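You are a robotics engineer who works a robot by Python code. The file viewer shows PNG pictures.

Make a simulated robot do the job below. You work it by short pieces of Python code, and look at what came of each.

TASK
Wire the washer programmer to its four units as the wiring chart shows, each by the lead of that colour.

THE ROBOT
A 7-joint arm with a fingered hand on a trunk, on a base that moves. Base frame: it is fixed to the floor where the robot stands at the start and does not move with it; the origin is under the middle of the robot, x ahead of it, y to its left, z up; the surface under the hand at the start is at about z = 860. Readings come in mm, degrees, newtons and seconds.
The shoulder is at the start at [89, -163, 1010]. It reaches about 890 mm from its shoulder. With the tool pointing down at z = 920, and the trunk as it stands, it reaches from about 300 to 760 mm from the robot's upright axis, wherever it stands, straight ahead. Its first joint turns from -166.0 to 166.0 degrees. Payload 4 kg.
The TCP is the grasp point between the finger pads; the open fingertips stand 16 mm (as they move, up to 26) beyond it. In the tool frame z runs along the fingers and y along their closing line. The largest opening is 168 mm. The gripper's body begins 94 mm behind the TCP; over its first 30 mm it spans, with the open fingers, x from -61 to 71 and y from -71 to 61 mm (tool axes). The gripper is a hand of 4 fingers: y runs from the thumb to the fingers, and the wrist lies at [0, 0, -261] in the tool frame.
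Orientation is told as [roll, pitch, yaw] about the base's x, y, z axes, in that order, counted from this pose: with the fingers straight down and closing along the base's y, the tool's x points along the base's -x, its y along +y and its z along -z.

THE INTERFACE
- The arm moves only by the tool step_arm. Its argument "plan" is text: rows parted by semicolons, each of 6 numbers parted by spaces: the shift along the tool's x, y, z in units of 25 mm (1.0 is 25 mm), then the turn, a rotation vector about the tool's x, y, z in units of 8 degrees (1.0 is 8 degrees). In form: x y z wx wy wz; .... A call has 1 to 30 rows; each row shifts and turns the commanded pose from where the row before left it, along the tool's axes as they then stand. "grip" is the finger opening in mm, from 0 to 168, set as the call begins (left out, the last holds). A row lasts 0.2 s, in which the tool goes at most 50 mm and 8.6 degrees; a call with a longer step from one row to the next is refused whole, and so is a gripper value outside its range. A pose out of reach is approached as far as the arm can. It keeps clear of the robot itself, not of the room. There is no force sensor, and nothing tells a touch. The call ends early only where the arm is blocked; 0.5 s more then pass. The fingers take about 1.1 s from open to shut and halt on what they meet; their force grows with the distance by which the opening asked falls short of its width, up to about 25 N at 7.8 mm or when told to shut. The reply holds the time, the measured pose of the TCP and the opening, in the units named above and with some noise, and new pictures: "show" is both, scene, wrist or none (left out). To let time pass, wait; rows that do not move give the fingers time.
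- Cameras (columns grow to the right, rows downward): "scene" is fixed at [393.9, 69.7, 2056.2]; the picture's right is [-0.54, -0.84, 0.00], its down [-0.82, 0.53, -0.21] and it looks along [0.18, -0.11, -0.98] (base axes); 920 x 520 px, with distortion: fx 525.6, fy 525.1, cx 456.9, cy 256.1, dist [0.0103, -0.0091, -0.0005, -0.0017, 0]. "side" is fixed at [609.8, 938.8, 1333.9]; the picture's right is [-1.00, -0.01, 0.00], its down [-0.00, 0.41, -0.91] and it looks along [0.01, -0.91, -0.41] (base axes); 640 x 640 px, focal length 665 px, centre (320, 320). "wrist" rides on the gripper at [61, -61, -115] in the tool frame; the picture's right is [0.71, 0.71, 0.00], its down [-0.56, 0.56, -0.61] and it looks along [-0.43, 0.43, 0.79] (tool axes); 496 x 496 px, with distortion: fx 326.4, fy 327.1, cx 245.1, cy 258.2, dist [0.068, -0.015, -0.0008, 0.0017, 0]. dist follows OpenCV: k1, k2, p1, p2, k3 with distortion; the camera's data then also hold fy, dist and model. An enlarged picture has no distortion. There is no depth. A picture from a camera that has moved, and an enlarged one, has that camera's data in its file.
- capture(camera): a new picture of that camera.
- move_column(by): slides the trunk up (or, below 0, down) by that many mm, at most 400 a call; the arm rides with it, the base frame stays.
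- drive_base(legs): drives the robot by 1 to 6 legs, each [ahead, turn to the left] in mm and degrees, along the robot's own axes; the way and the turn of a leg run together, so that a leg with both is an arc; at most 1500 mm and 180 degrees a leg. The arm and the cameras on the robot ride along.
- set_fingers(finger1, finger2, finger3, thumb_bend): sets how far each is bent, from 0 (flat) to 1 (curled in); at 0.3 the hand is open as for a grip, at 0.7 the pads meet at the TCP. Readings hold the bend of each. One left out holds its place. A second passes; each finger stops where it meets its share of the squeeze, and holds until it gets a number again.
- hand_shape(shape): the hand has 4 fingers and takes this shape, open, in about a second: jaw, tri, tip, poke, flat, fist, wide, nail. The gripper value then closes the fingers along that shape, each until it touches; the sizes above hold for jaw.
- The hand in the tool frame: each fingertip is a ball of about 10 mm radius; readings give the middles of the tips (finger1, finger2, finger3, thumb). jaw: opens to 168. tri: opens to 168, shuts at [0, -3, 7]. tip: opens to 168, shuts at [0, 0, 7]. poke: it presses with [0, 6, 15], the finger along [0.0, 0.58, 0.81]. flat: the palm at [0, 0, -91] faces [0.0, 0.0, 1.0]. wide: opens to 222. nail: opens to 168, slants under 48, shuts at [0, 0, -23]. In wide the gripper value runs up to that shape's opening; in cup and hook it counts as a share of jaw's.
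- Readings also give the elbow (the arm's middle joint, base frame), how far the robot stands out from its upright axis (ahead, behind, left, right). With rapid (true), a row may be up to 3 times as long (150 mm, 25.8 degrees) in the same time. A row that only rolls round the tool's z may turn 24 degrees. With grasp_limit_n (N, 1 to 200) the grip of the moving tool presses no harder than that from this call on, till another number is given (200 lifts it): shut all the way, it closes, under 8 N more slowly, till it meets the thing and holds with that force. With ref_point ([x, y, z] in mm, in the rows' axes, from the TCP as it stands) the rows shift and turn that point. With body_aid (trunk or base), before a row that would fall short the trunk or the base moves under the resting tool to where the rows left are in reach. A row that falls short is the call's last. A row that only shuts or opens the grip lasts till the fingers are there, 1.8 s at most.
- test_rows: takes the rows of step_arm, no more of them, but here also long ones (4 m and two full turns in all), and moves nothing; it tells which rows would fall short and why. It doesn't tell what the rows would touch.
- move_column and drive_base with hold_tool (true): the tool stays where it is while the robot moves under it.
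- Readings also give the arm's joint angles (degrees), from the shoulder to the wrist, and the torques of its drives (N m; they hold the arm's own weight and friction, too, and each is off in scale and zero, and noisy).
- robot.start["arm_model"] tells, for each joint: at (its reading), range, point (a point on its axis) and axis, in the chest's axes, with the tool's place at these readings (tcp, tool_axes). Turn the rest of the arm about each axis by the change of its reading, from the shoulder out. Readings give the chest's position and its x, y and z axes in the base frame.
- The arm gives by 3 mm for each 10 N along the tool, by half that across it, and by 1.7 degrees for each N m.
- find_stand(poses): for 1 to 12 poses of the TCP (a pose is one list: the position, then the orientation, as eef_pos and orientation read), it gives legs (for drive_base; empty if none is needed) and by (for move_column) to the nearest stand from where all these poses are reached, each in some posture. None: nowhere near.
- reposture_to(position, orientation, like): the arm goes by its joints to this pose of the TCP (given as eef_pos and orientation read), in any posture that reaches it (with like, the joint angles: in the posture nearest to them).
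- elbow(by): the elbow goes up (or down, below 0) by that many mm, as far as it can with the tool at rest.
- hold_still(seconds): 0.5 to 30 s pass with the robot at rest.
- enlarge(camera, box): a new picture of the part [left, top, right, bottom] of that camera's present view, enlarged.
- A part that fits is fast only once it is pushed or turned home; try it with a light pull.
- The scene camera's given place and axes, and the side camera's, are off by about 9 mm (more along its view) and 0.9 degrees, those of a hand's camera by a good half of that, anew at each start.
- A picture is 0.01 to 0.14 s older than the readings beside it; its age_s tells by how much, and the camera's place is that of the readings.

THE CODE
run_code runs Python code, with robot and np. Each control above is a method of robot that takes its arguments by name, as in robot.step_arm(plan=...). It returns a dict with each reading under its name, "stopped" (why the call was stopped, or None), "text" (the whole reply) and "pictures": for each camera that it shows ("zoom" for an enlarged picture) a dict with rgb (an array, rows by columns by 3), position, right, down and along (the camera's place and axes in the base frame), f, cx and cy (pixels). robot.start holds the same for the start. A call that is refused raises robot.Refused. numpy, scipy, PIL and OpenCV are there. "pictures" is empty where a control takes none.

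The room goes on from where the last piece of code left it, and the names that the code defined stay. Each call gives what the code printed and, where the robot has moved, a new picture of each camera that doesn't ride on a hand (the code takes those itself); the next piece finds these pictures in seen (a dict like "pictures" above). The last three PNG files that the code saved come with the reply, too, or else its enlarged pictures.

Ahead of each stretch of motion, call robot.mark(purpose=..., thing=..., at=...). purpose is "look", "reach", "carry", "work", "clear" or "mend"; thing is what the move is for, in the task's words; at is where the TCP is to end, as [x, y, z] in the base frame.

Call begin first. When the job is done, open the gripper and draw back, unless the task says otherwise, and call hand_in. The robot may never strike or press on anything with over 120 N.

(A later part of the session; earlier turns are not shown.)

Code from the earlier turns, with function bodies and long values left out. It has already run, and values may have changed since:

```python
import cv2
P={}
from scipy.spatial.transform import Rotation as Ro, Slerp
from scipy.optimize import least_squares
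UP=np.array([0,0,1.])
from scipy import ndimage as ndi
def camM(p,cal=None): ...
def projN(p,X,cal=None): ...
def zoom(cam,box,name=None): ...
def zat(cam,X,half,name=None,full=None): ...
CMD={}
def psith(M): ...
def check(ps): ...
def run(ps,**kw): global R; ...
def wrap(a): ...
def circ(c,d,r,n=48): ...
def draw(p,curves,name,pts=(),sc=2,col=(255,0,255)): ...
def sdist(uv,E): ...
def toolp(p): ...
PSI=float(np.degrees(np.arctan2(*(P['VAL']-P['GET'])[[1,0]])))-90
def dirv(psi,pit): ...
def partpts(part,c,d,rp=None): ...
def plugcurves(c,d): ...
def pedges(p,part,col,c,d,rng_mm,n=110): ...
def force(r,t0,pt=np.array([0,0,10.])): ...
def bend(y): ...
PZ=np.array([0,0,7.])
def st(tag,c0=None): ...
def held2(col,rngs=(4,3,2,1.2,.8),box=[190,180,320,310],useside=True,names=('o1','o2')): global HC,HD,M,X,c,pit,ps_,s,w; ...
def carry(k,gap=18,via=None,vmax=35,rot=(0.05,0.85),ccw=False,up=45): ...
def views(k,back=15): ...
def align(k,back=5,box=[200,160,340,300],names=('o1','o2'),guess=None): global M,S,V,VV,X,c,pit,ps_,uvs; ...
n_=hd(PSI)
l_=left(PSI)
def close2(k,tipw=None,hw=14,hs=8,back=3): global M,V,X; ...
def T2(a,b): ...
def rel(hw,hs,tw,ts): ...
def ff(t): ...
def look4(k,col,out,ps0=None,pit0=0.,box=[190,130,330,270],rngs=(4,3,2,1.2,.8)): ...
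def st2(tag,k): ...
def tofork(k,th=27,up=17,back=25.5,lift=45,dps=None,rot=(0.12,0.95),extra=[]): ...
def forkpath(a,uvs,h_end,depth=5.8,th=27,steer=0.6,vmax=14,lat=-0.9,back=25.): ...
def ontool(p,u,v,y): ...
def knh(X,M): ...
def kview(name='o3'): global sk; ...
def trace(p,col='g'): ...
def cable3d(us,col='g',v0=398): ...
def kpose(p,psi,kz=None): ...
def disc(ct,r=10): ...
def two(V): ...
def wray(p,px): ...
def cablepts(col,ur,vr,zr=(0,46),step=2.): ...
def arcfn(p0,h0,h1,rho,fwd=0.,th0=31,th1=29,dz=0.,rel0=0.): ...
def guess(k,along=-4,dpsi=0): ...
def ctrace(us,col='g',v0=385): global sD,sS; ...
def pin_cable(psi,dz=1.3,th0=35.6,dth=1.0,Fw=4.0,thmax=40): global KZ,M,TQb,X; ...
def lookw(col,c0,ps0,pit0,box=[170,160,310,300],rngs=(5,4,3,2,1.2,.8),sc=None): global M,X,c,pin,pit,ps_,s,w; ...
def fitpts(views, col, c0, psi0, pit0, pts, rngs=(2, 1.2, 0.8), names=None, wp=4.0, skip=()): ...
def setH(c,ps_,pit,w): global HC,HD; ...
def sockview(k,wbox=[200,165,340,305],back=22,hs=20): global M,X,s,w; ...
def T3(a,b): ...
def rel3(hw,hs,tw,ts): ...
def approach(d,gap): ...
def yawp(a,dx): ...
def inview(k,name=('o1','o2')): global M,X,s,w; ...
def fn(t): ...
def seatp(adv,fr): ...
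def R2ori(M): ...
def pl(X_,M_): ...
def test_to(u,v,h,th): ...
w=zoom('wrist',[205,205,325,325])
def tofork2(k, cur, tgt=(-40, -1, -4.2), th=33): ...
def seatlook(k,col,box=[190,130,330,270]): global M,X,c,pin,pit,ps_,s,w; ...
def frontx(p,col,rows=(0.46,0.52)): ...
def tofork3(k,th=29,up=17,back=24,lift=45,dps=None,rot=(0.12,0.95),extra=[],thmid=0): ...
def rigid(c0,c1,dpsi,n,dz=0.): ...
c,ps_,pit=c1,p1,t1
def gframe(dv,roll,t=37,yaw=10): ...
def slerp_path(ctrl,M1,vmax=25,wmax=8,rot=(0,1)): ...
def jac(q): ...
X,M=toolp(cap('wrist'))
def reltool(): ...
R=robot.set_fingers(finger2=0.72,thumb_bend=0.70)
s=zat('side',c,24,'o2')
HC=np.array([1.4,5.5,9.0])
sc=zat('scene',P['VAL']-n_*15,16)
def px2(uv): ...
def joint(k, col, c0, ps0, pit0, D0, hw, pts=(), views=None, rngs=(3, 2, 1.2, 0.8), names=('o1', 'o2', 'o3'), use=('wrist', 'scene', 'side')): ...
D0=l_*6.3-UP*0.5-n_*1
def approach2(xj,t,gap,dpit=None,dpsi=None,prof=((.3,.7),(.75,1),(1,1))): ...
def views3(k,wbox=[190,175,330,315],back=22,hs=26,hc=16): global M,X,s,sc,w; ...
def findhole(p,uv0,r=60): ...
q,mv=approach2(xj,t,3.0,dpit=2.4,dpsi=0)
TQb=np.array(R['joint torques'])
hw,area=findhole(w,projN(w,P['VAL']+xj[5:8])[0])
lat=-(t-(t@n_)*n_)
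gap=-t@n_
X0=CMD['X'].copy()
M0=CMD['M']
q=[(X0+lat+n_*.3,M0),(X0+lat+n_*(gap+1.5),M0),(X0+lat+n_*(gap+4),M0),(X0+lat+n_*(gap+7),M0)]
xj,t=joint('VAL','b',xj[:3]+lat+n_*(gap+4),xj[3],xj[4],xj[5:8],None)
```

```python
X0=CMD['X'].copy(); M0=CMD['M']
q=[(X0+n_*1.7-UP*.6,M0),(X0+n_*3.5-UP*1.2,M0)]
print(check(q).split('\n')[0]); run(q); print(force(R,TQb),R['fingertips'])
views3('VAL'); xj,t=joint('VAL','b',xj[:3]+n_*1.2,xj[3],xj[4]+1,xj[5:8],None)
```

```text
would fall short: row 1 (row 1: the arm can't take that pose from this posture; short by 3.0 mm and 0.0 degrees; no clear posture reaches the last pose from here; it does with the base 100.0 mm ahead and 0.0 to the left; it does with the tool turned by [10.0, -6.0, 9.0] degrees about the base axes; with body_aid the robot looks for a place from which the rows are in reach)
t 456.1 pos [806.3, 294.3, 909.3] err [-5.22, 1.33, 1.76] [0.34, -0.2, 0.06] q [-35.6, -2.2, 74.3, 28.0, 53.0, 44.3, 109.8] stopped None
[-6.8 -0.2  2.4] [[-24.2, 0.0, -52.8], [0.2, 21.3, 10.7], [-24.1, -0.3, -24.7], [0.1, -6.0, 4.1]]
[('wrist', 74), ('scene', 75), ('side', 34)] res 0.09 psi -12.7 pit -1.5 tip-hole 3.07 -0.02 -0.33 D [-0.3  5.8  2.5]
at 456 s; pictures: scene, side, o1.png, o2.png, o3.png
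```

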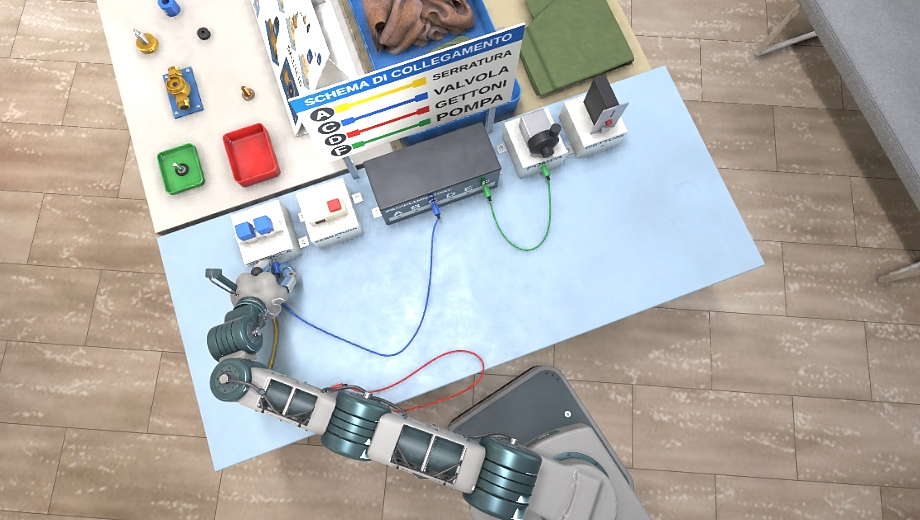

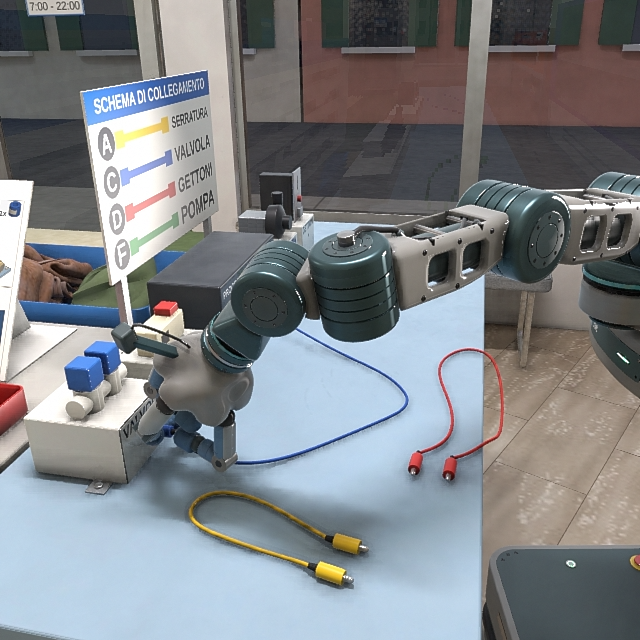

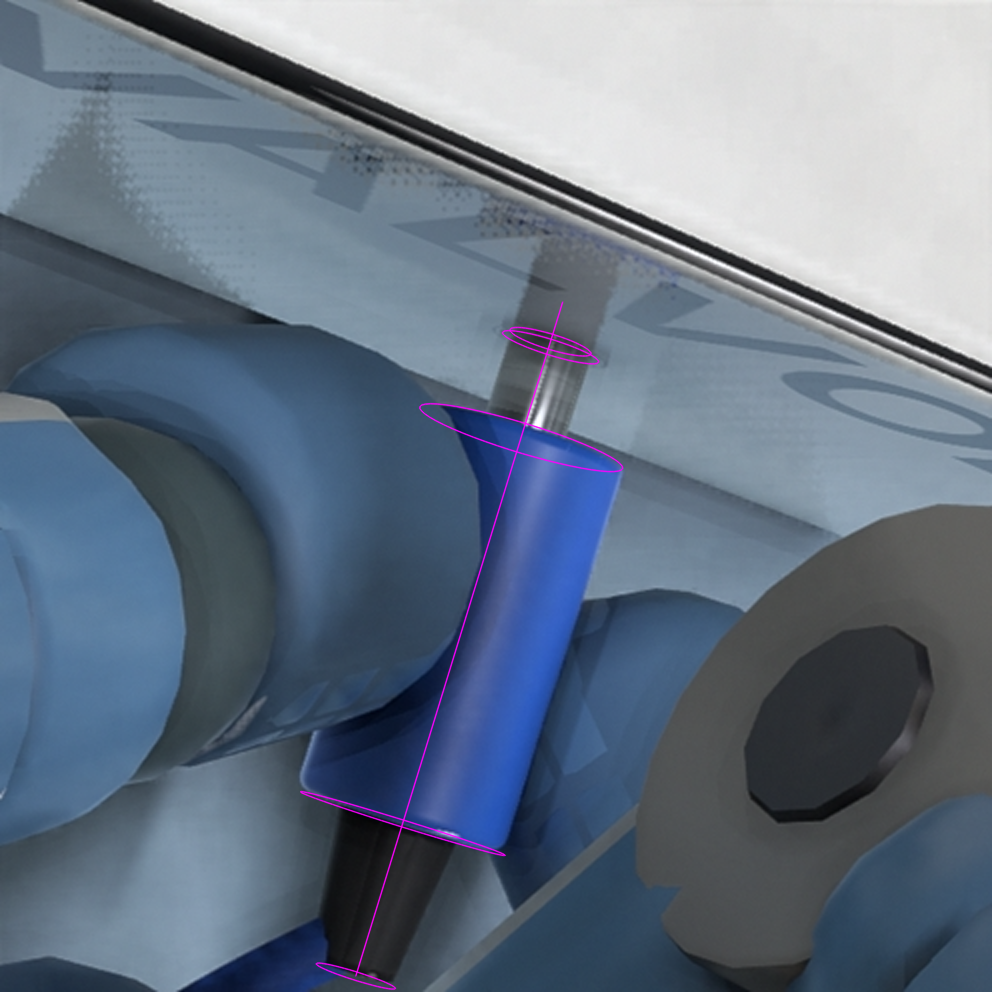

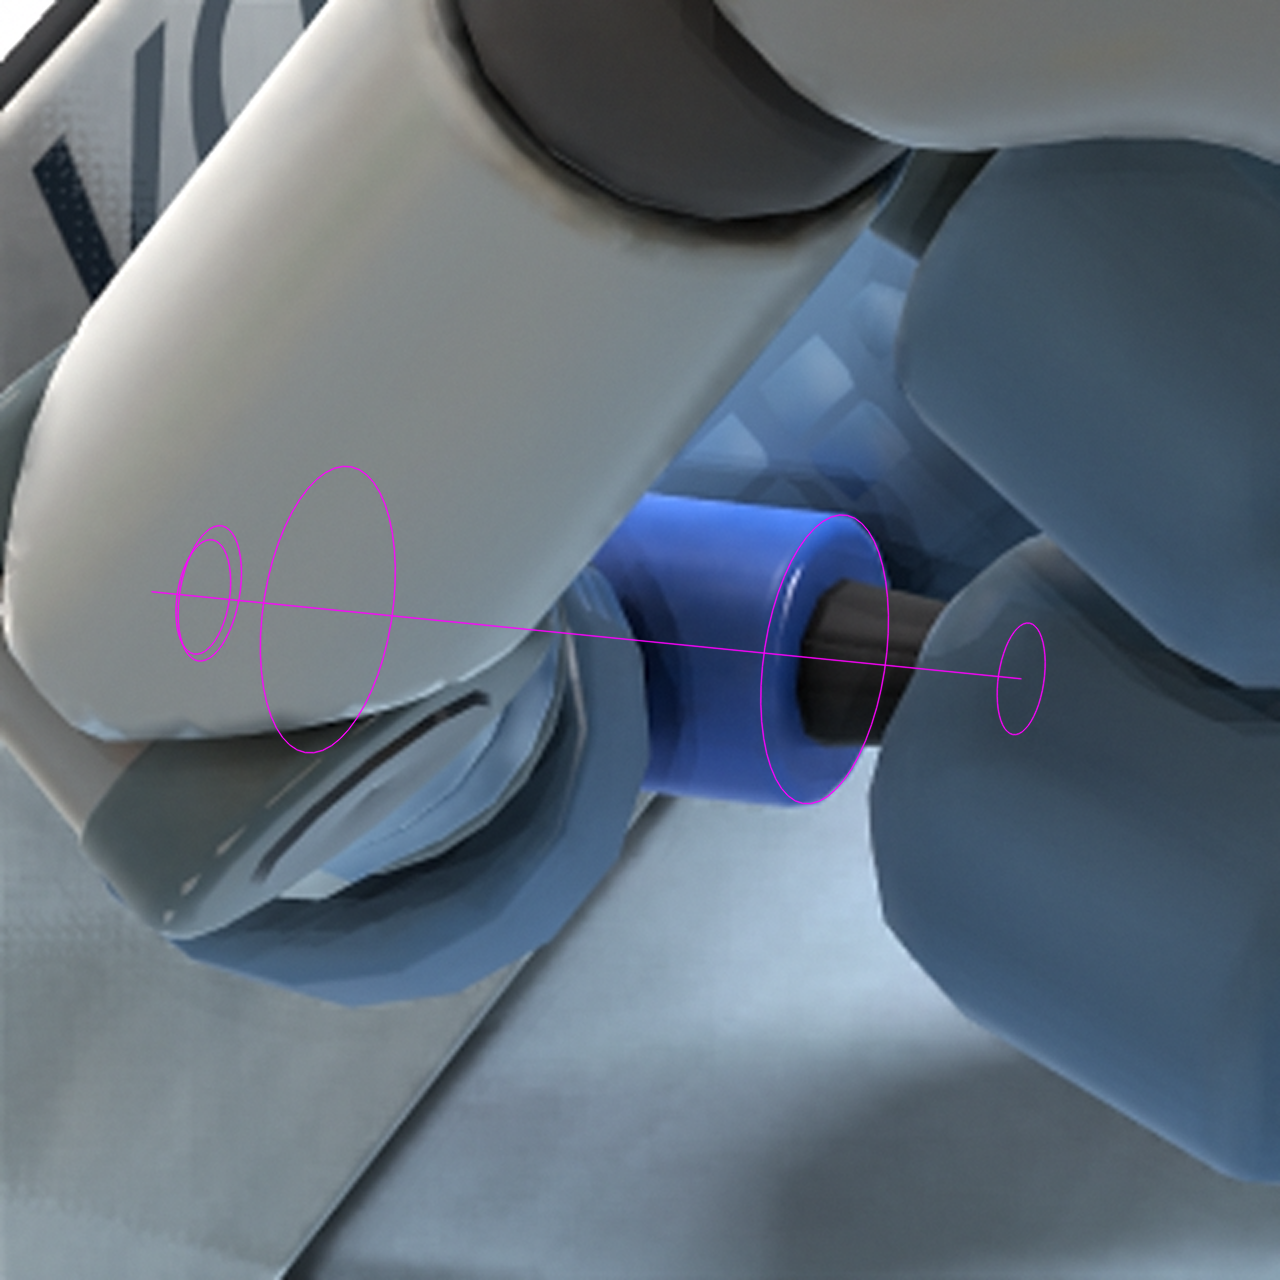

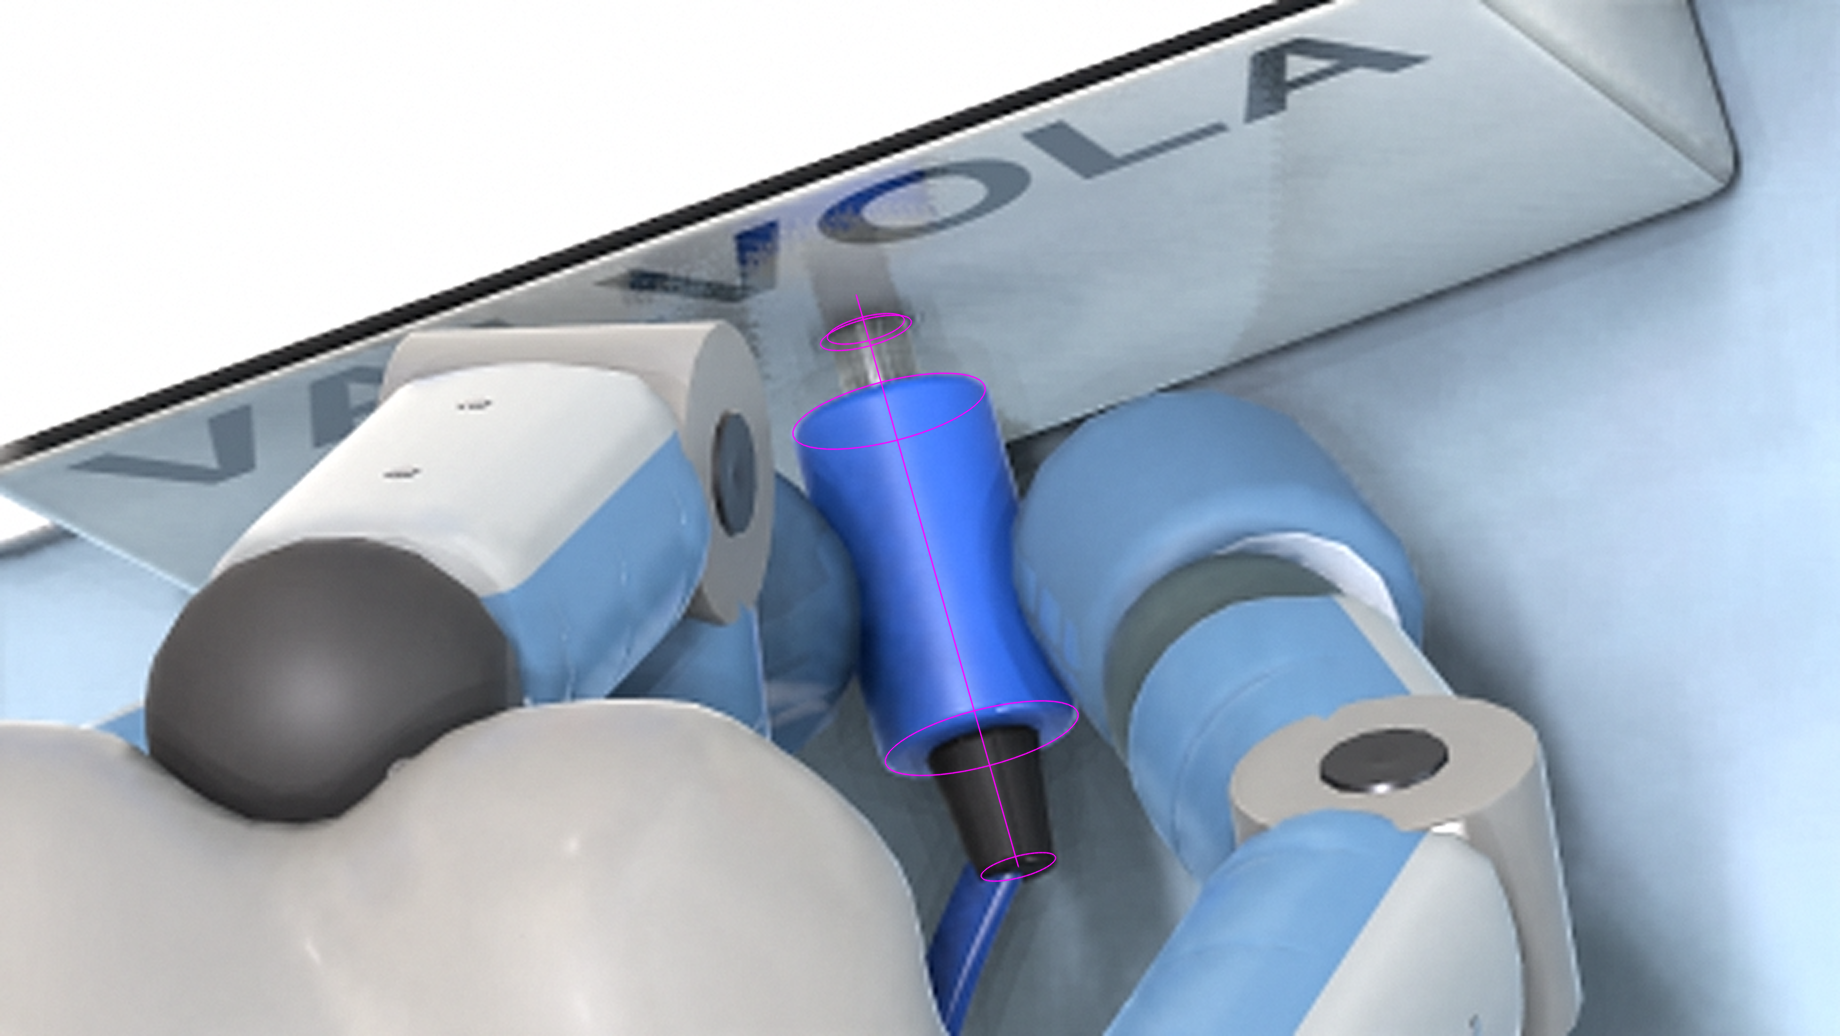

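```python
print(R['text'])
CMD['X']=X0+n_*1.7-UP*.6; CMD['M']=M0
def piv(dth,mv,n=2):
    X0,M0=CMD['X'].copy(),CMD['M'].copy(); pt=np.array([0.5,5,8.]); p=X0+M0@pt; out=[]
    for t_ in np.linspace(0,1,n+1)[1:]:
        Mi=M0@Ro.from_rotvec([0,np.radians(dth*min(1,t_*1.5)),0]).as_matrix(); out.append((p+mv*t_-Mi@pt,Mi))
    return out
q=piv(3.0,n_*3.2-UP*.6,3); print(psith(CMD['M']),psith(q[-1][1])); print(check(q).split('\n')[0])
```

```text
clock: 456.1
eef_pos: [806.3, 294.3, 909.3]
orientation: [-3.5, 39.2, 147.8]
finger_gap: 46.9
shape: fingers
bend: [1.0, 0.63, 0.71, 0.75]
fingertips: [[-24.2, 0.0, -52.8], [0.2, 21.3, 10.7], [-24.1, -0.3, -24.7], [0.1, -6.0, 4.1]]
joint angles: [-35.6, -2.2, 74.3, 28.0, 53.0, 44.3, 109.8]
joint torques: [1.39, 2.62, -17.92, -5.28, 0.56, -2.59, 0.09]
elbow: [418.3, 260.0, 1127.0]
joints allow a turn about the tool's z of: [60.0, -280.0]
trunk travel left (down, up): [-574.0, 16.0]
robot x, y, heading: [18.4, 1.5, -0.0]
stands out: [810.0, 255.0, 438.0, 267.0]
chest position: [15.5, 0.7, 1091.4]
chest axes: [[1.0, 0.0001, 0.0005], [-0.0001, 1.0, -0.0002], [-0.0005, 0.0002, 1.0]]
(np.float64(-30.04713653612122), np.float64(39.27246472051096)) (np.float64(-30.04713653612121), np.float64(42.27282631060105))
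every row is in reach
at 456 s; pictures: scene, side
```

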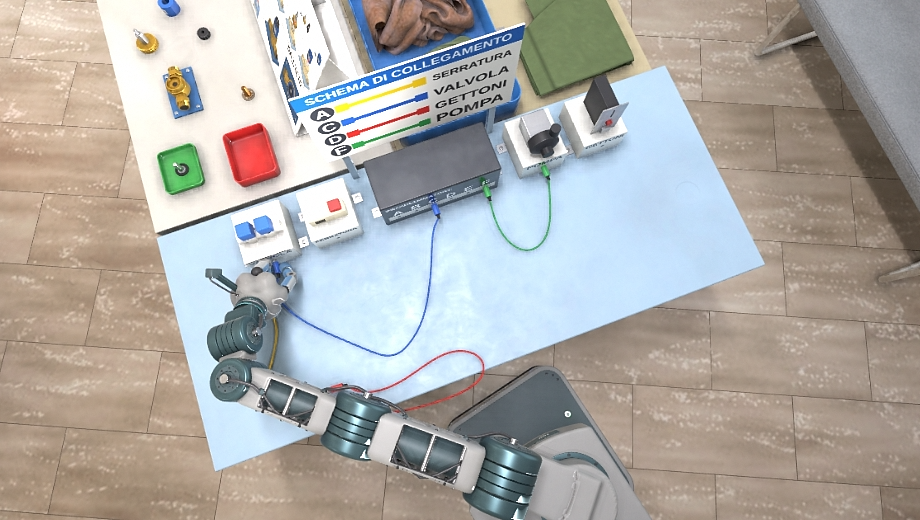

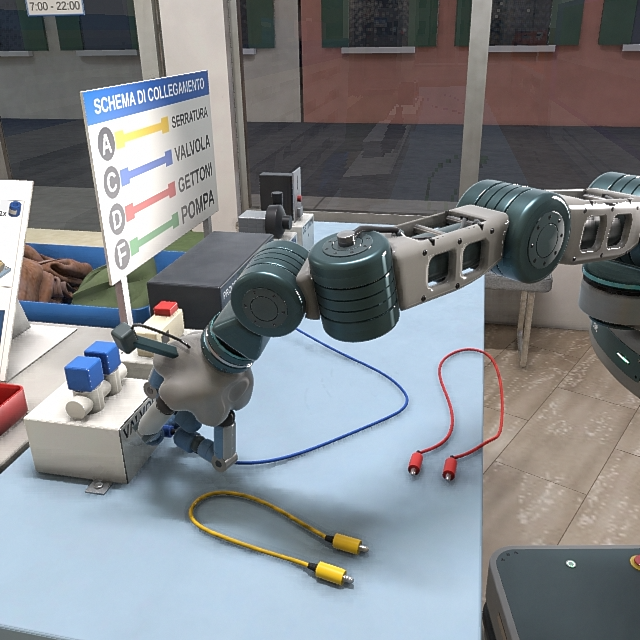

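```python
CMD['X']=X0+n_*3.5-UP*1.2
q=piv(3.0,n_*2.0-UP*.3,3); run(q); print(force(R,TQb),R['fingertips'])
views3('VAL'); xj,t=joint('VAL','b',xj[:3]+n_*1.,xj[3],xj[4]+1.5,xj[5:8],None)
```

```text
t 456.8 pos [808.2, 295.1, 908.6] err [-5.01, 2.4, 1.66] [0.22, 0.11, 0.37] q [-35.0, -3.9, 72.9, 32.5, 53.1, 40.1, 112.1] stopped None
[-6.   0.6  0.6] [[-24.2, 0.0, -52.8], [0.2, 21.3, 10.7], [-24.1, -0.3, -24.7], [0.1, -6.0, 4.1]]
[('wrist', 70), ('scene', 72), ('side', 28)] res 0.09 psi -12.8 pit -2.0 tip-hole 3.83 -0.02 -0.59 D [0.1 5.3 1. ]
at 457 s; pictures: scene, side, o1.png, o2.png, o3.png
```

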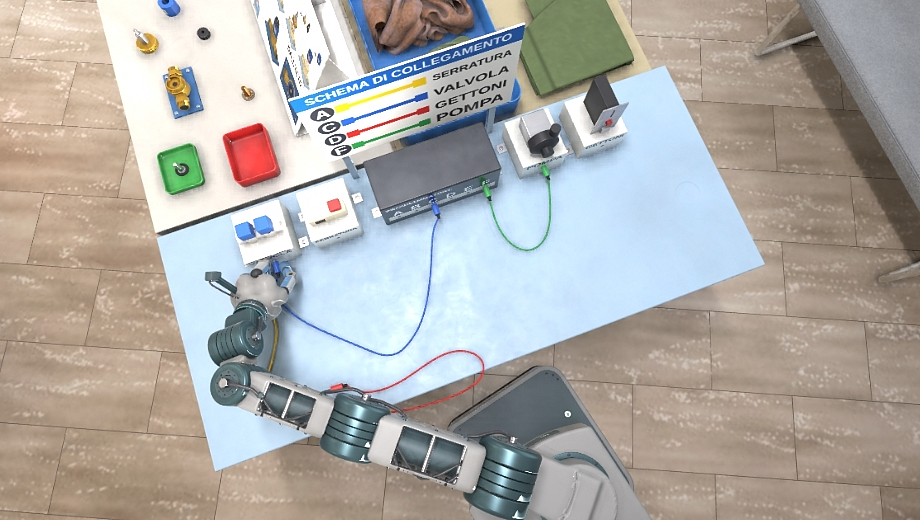

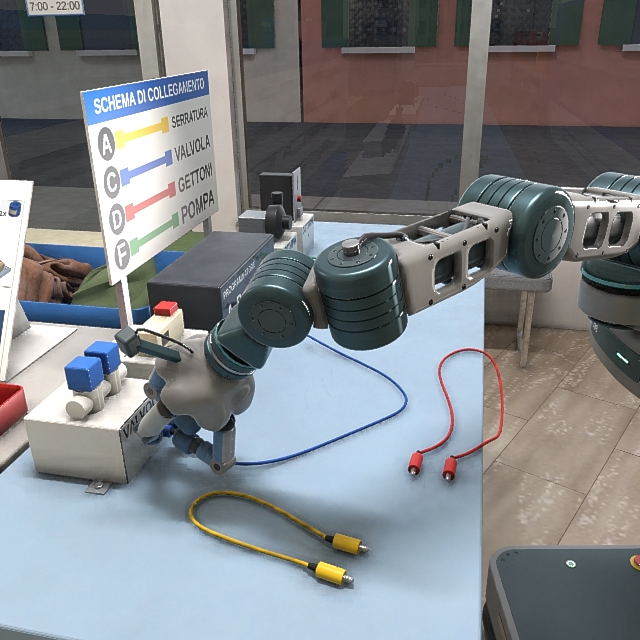

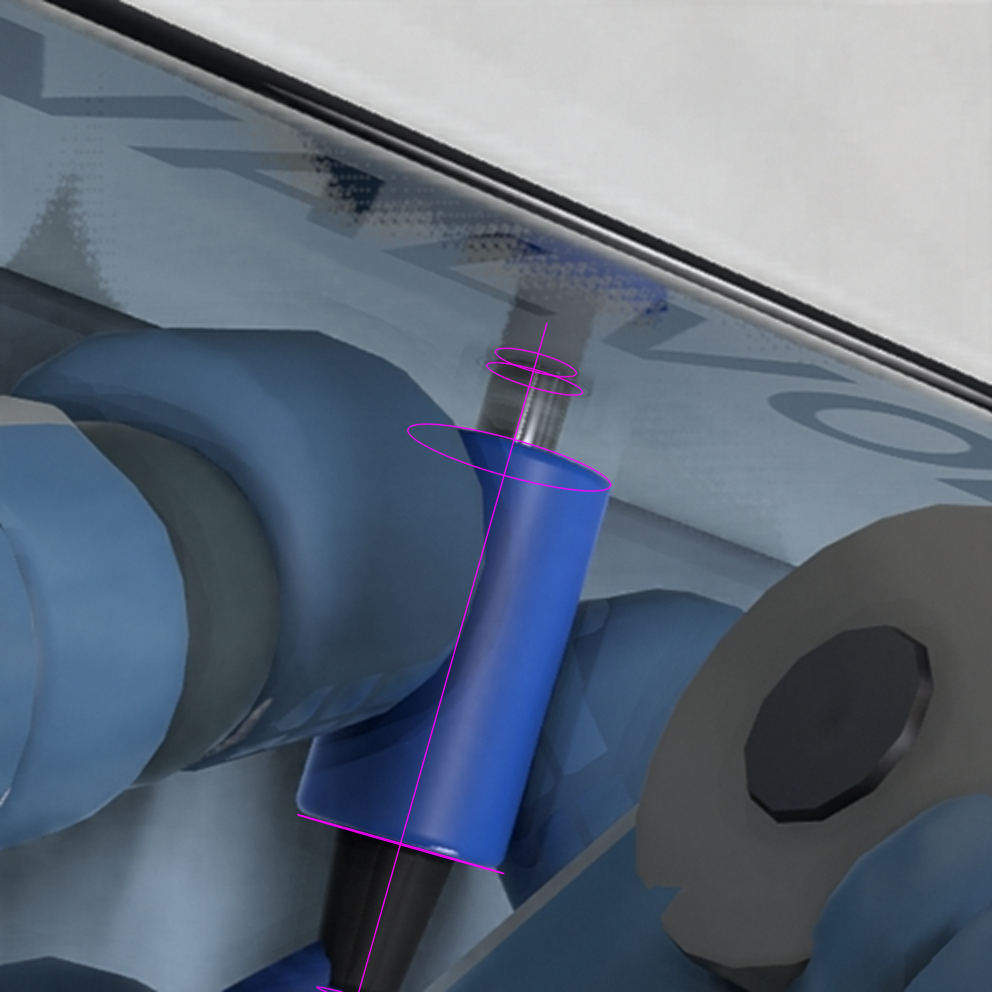

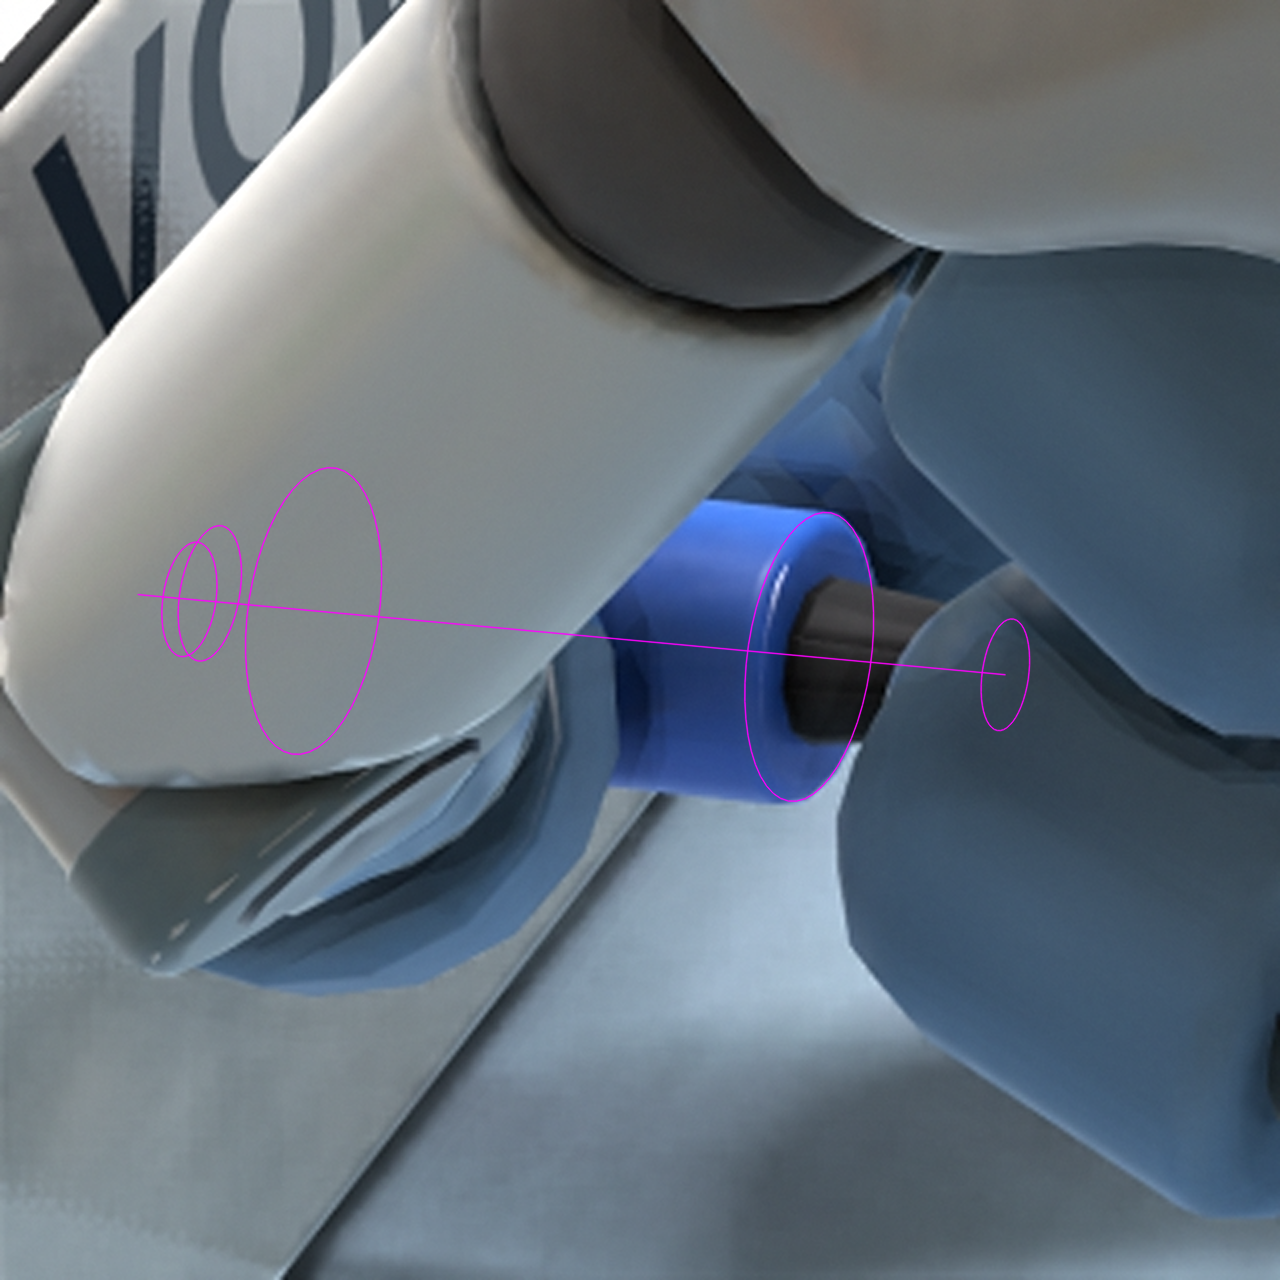

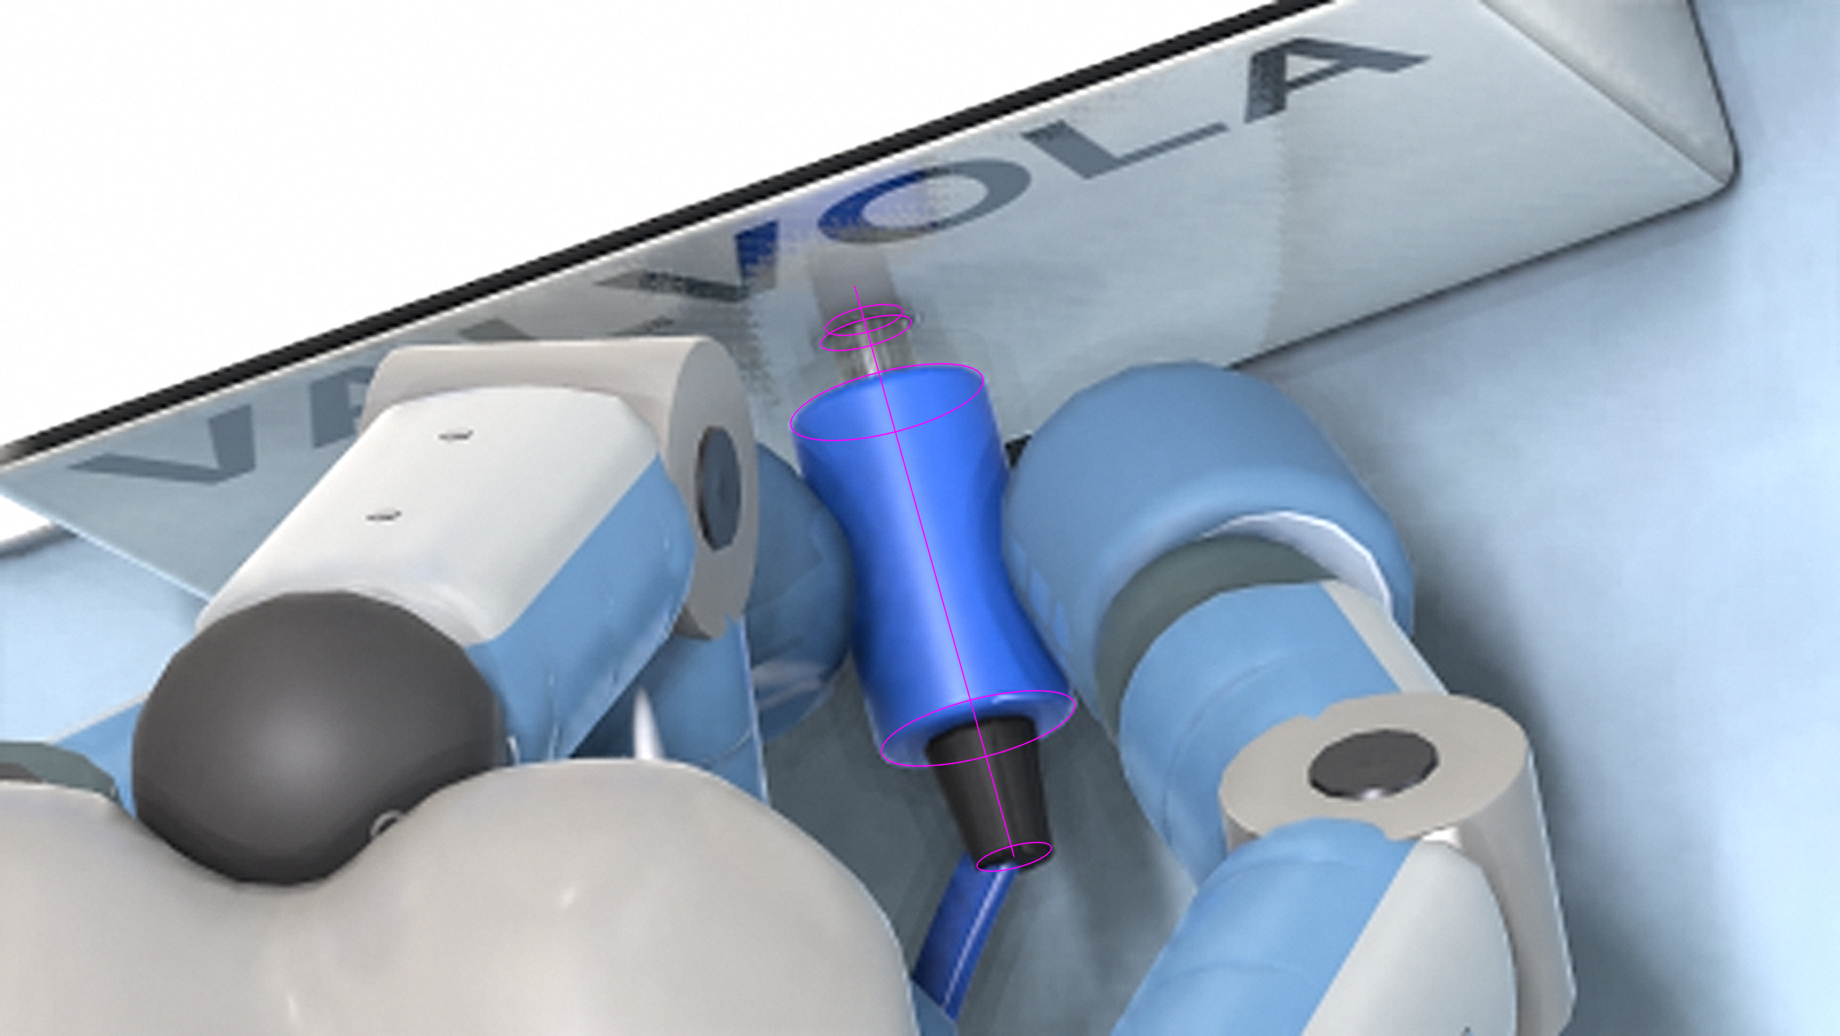

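```python
R=robot.set_fingers(finger2=bend(25),thumb_bend=bend(14.5)); print(force(R,TQb),R['fingertips'])
views3('VAL'); xj,t=joint('VAL','b',xj[:3]-UP*.5,xj[3],xj[4]+2,xj[5:8],None,rngs=(4,3,2,1.2,.8))
def pinrel(k): d=X+M@PZ-xj[5:8]-P[k]; r=X+M@PZ-xj[5:8]-(xj[:3]-dirv(xj[3],xj[4])*12.8); print('pinch rel socket %.1f %.1f %.1f'%(d@n_,d@l_,d[2]),' rel rear centre %.1f %.1f %.1f'%(r@n_,r@l_,r[2])); return np.array([d@n_,d@l_,d[2]]),np.array([r@n_,r@l_,r[2]])
dp,rr=pinrel('VAL')
```

```text
[-6.3 -1.7  2.1] [[-24.2, 0.0, -52.8], [0.1, 30.9, 10.3], [-24.1, -0.3, -24.7], [0.0, -15.7, 7.7]]
[('wrist', 110), ('scene', 94), ('side', 45)] res 0.07 psi -13.2 pit -0.4 tip-hole 3.82 -0.11 -0.08 D [0.7 6.1 0.2]
pinch rel socket -15.5 4.8 1.4  rel rear centre 15.5 4.4 1.2
at 458 s; pictures: scene, side, o1.png, o2.png, o3.png
```

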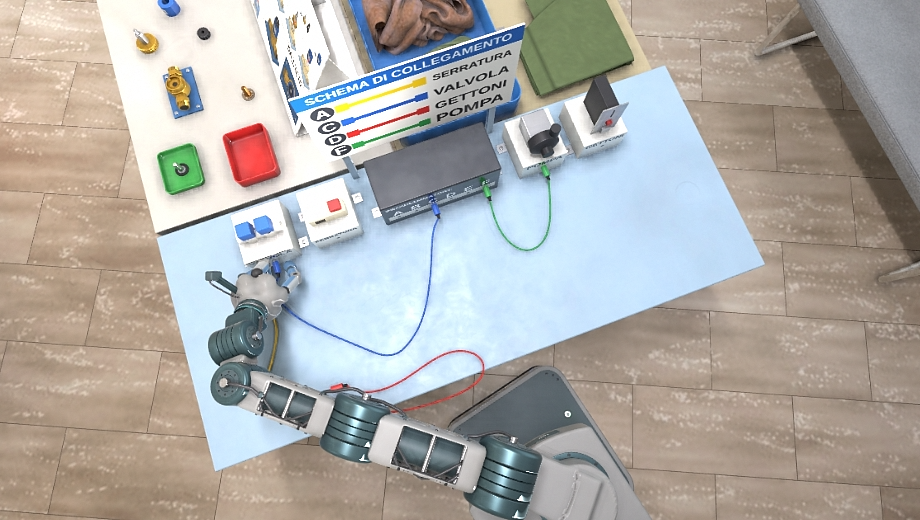

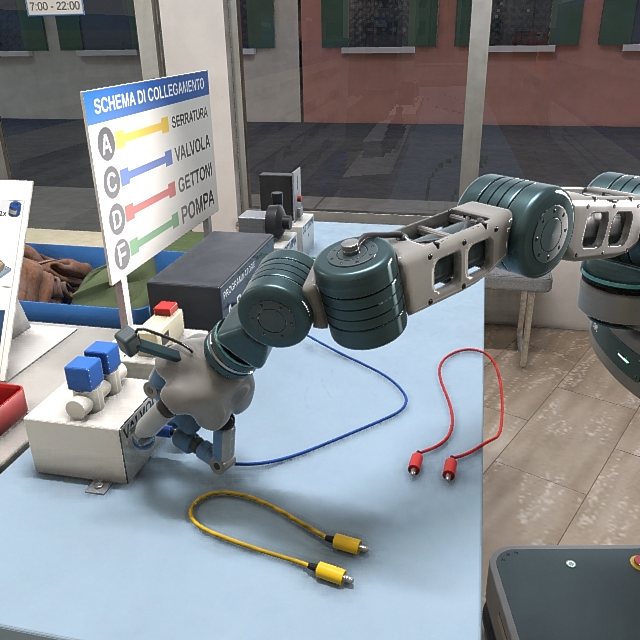

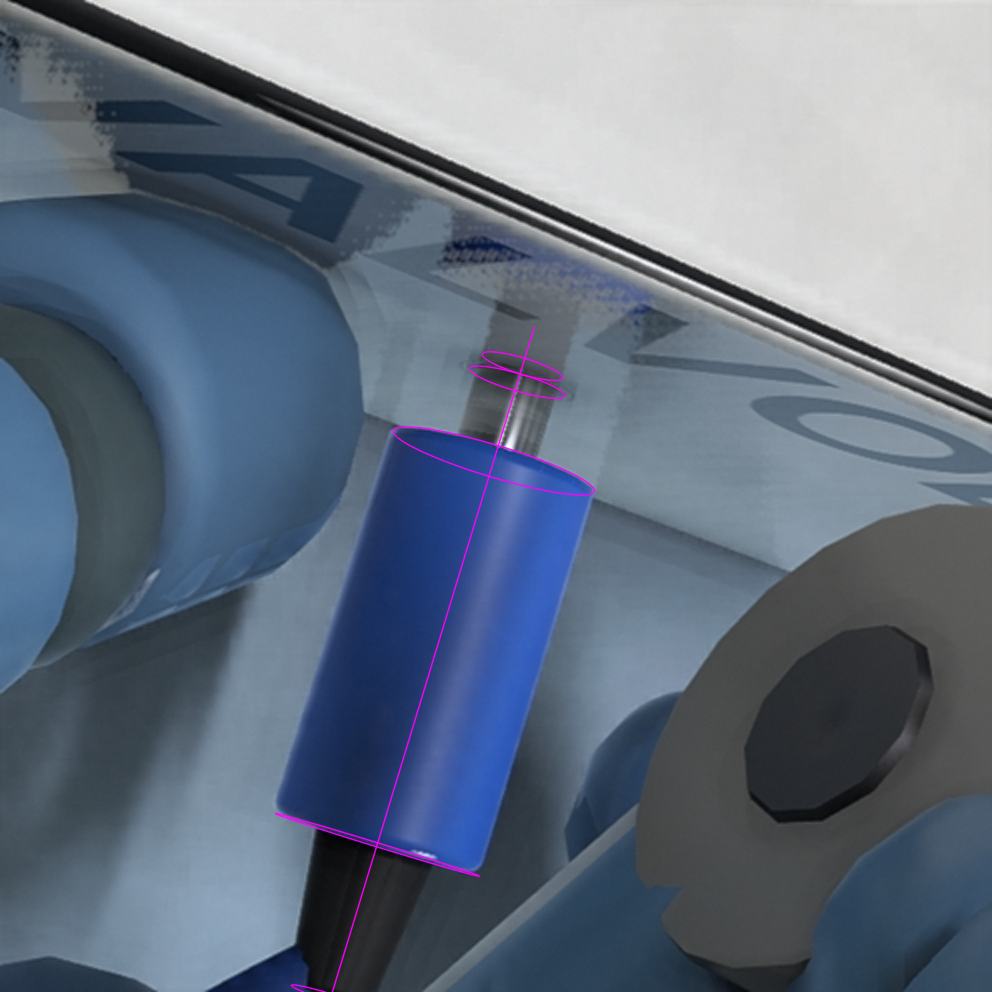

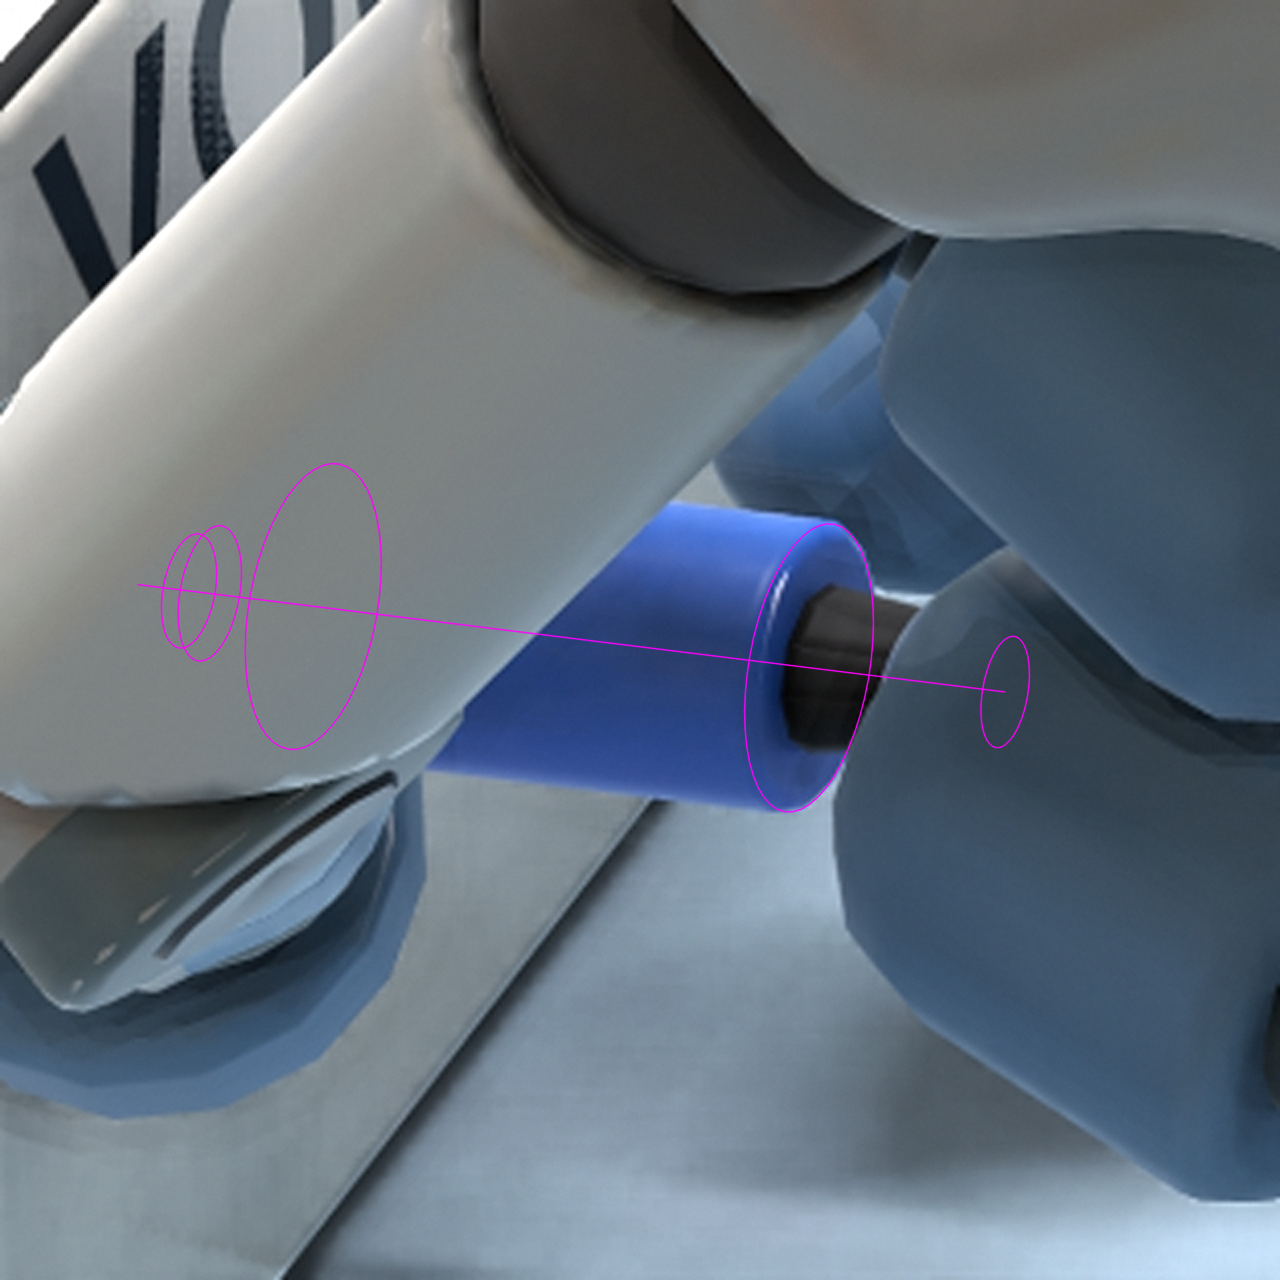

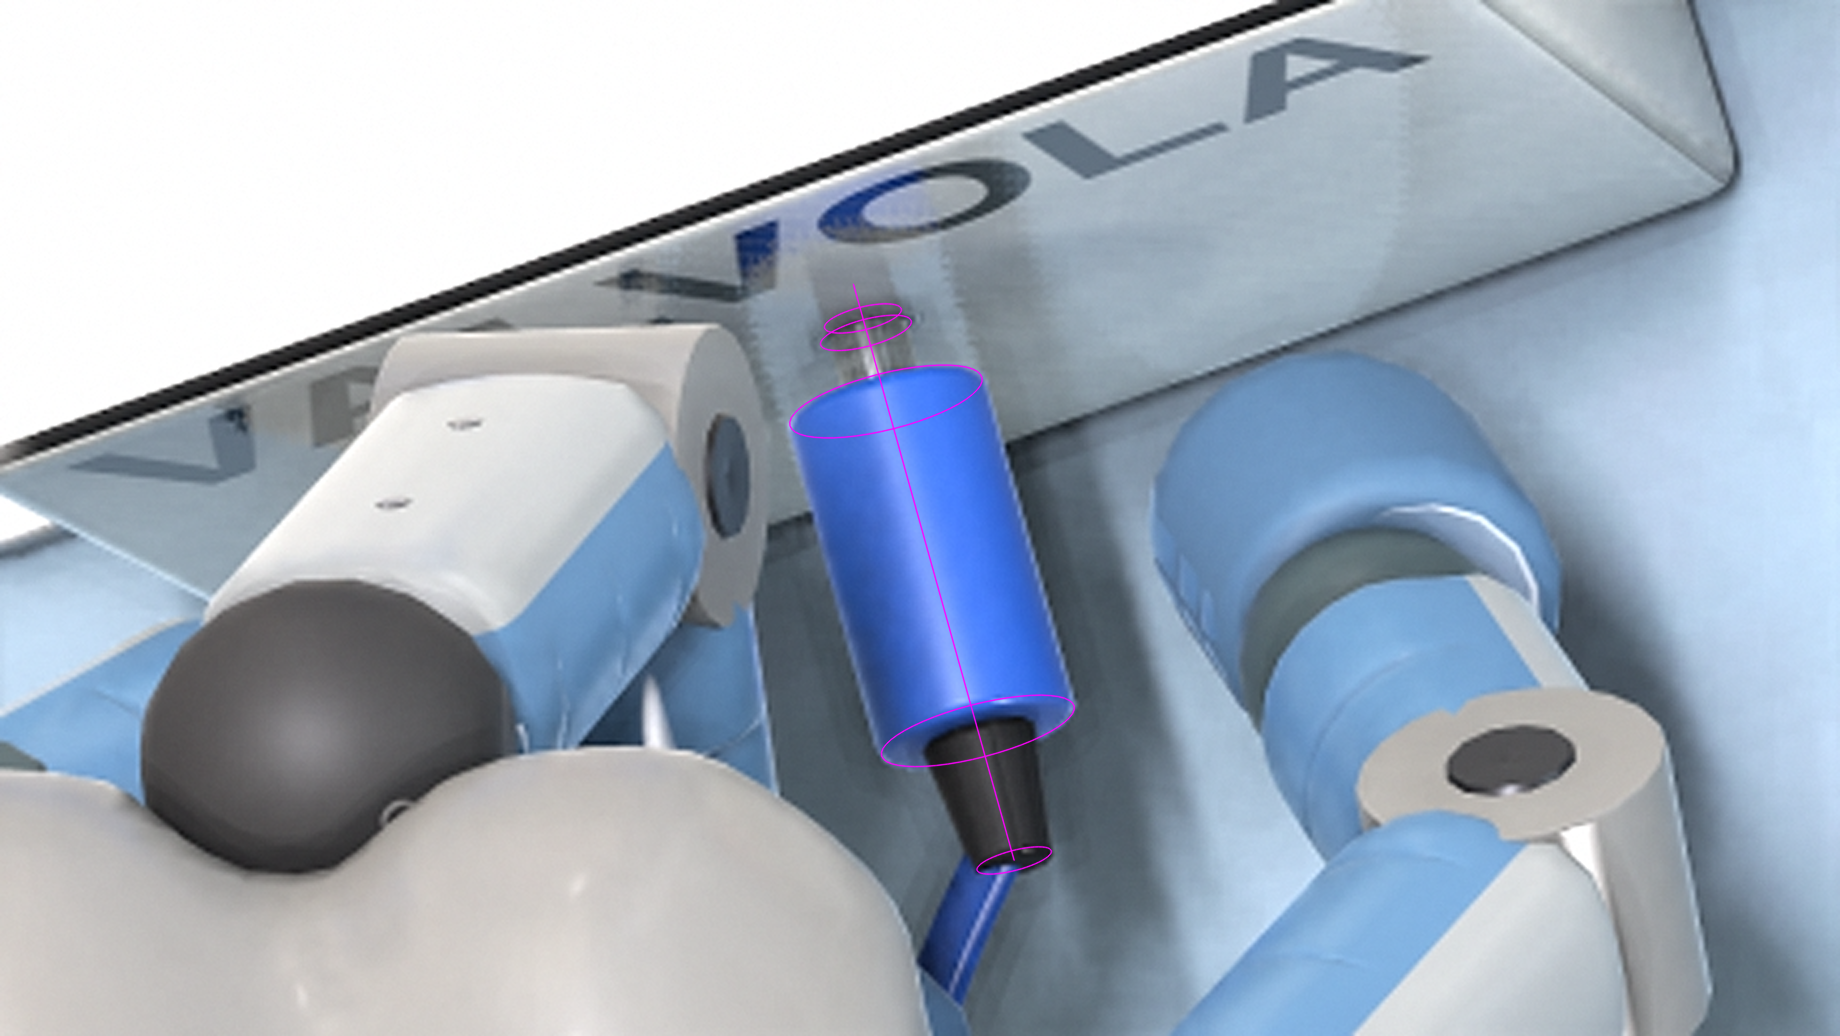

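```python
q=tofork2('VAL',(-9.2,3.6,-0.6),tgt=(-40,0.4,-0.8),th=35)
tt=check(q+[(q[-1][0]+n_*a_,q[-1][1]) for a_ in (8,16,24)]).split('\n')[0]; print(tt)
if tt.startswith('every'):
    run(q,grasp_limit_n=25); TQb=np.array(R['joint torques'])
    views3('VAL',wbox=[190,130,330,270],back=27); xj,t=joint('VAL','b',xj[:3],xj[3],xj[4],xj[5:8],None,rngs=(4,3,2,1.2,.8),names=('o1','o2')); dp,rr=pinrel('VAL'); print(R['fingertips'])
```

```text
every row is in reach
t 459.5 pos [780.4, 293.8, 907.7] err [-2.3, -1.09, 0.4] [0.1, -0.33, 0.03] q [-32.9, -0.8, 49.4, 71.9, 28.3, 29.3, 115.6] stopped None
[('wrist', 110), ('scene', 77), ('side', 77)] res 0.06 psi -12.4 pit 0.2 tip-hole 3.88 -0.14 -0.09 D [ 1.4  2.7 -2.5]
pinch rel socket -44.3 2.5 3.2  rel rear centre -13.4 2.6 3.4
[[-24.2, 0.0, -52.8], [-0.7, 26.9, 7.3], [-24.1, -0.3, -24.7], [-0.6, -16.9, 6.9]]
at 459 s; pictures: scene, side, o1.png, o2.png
```

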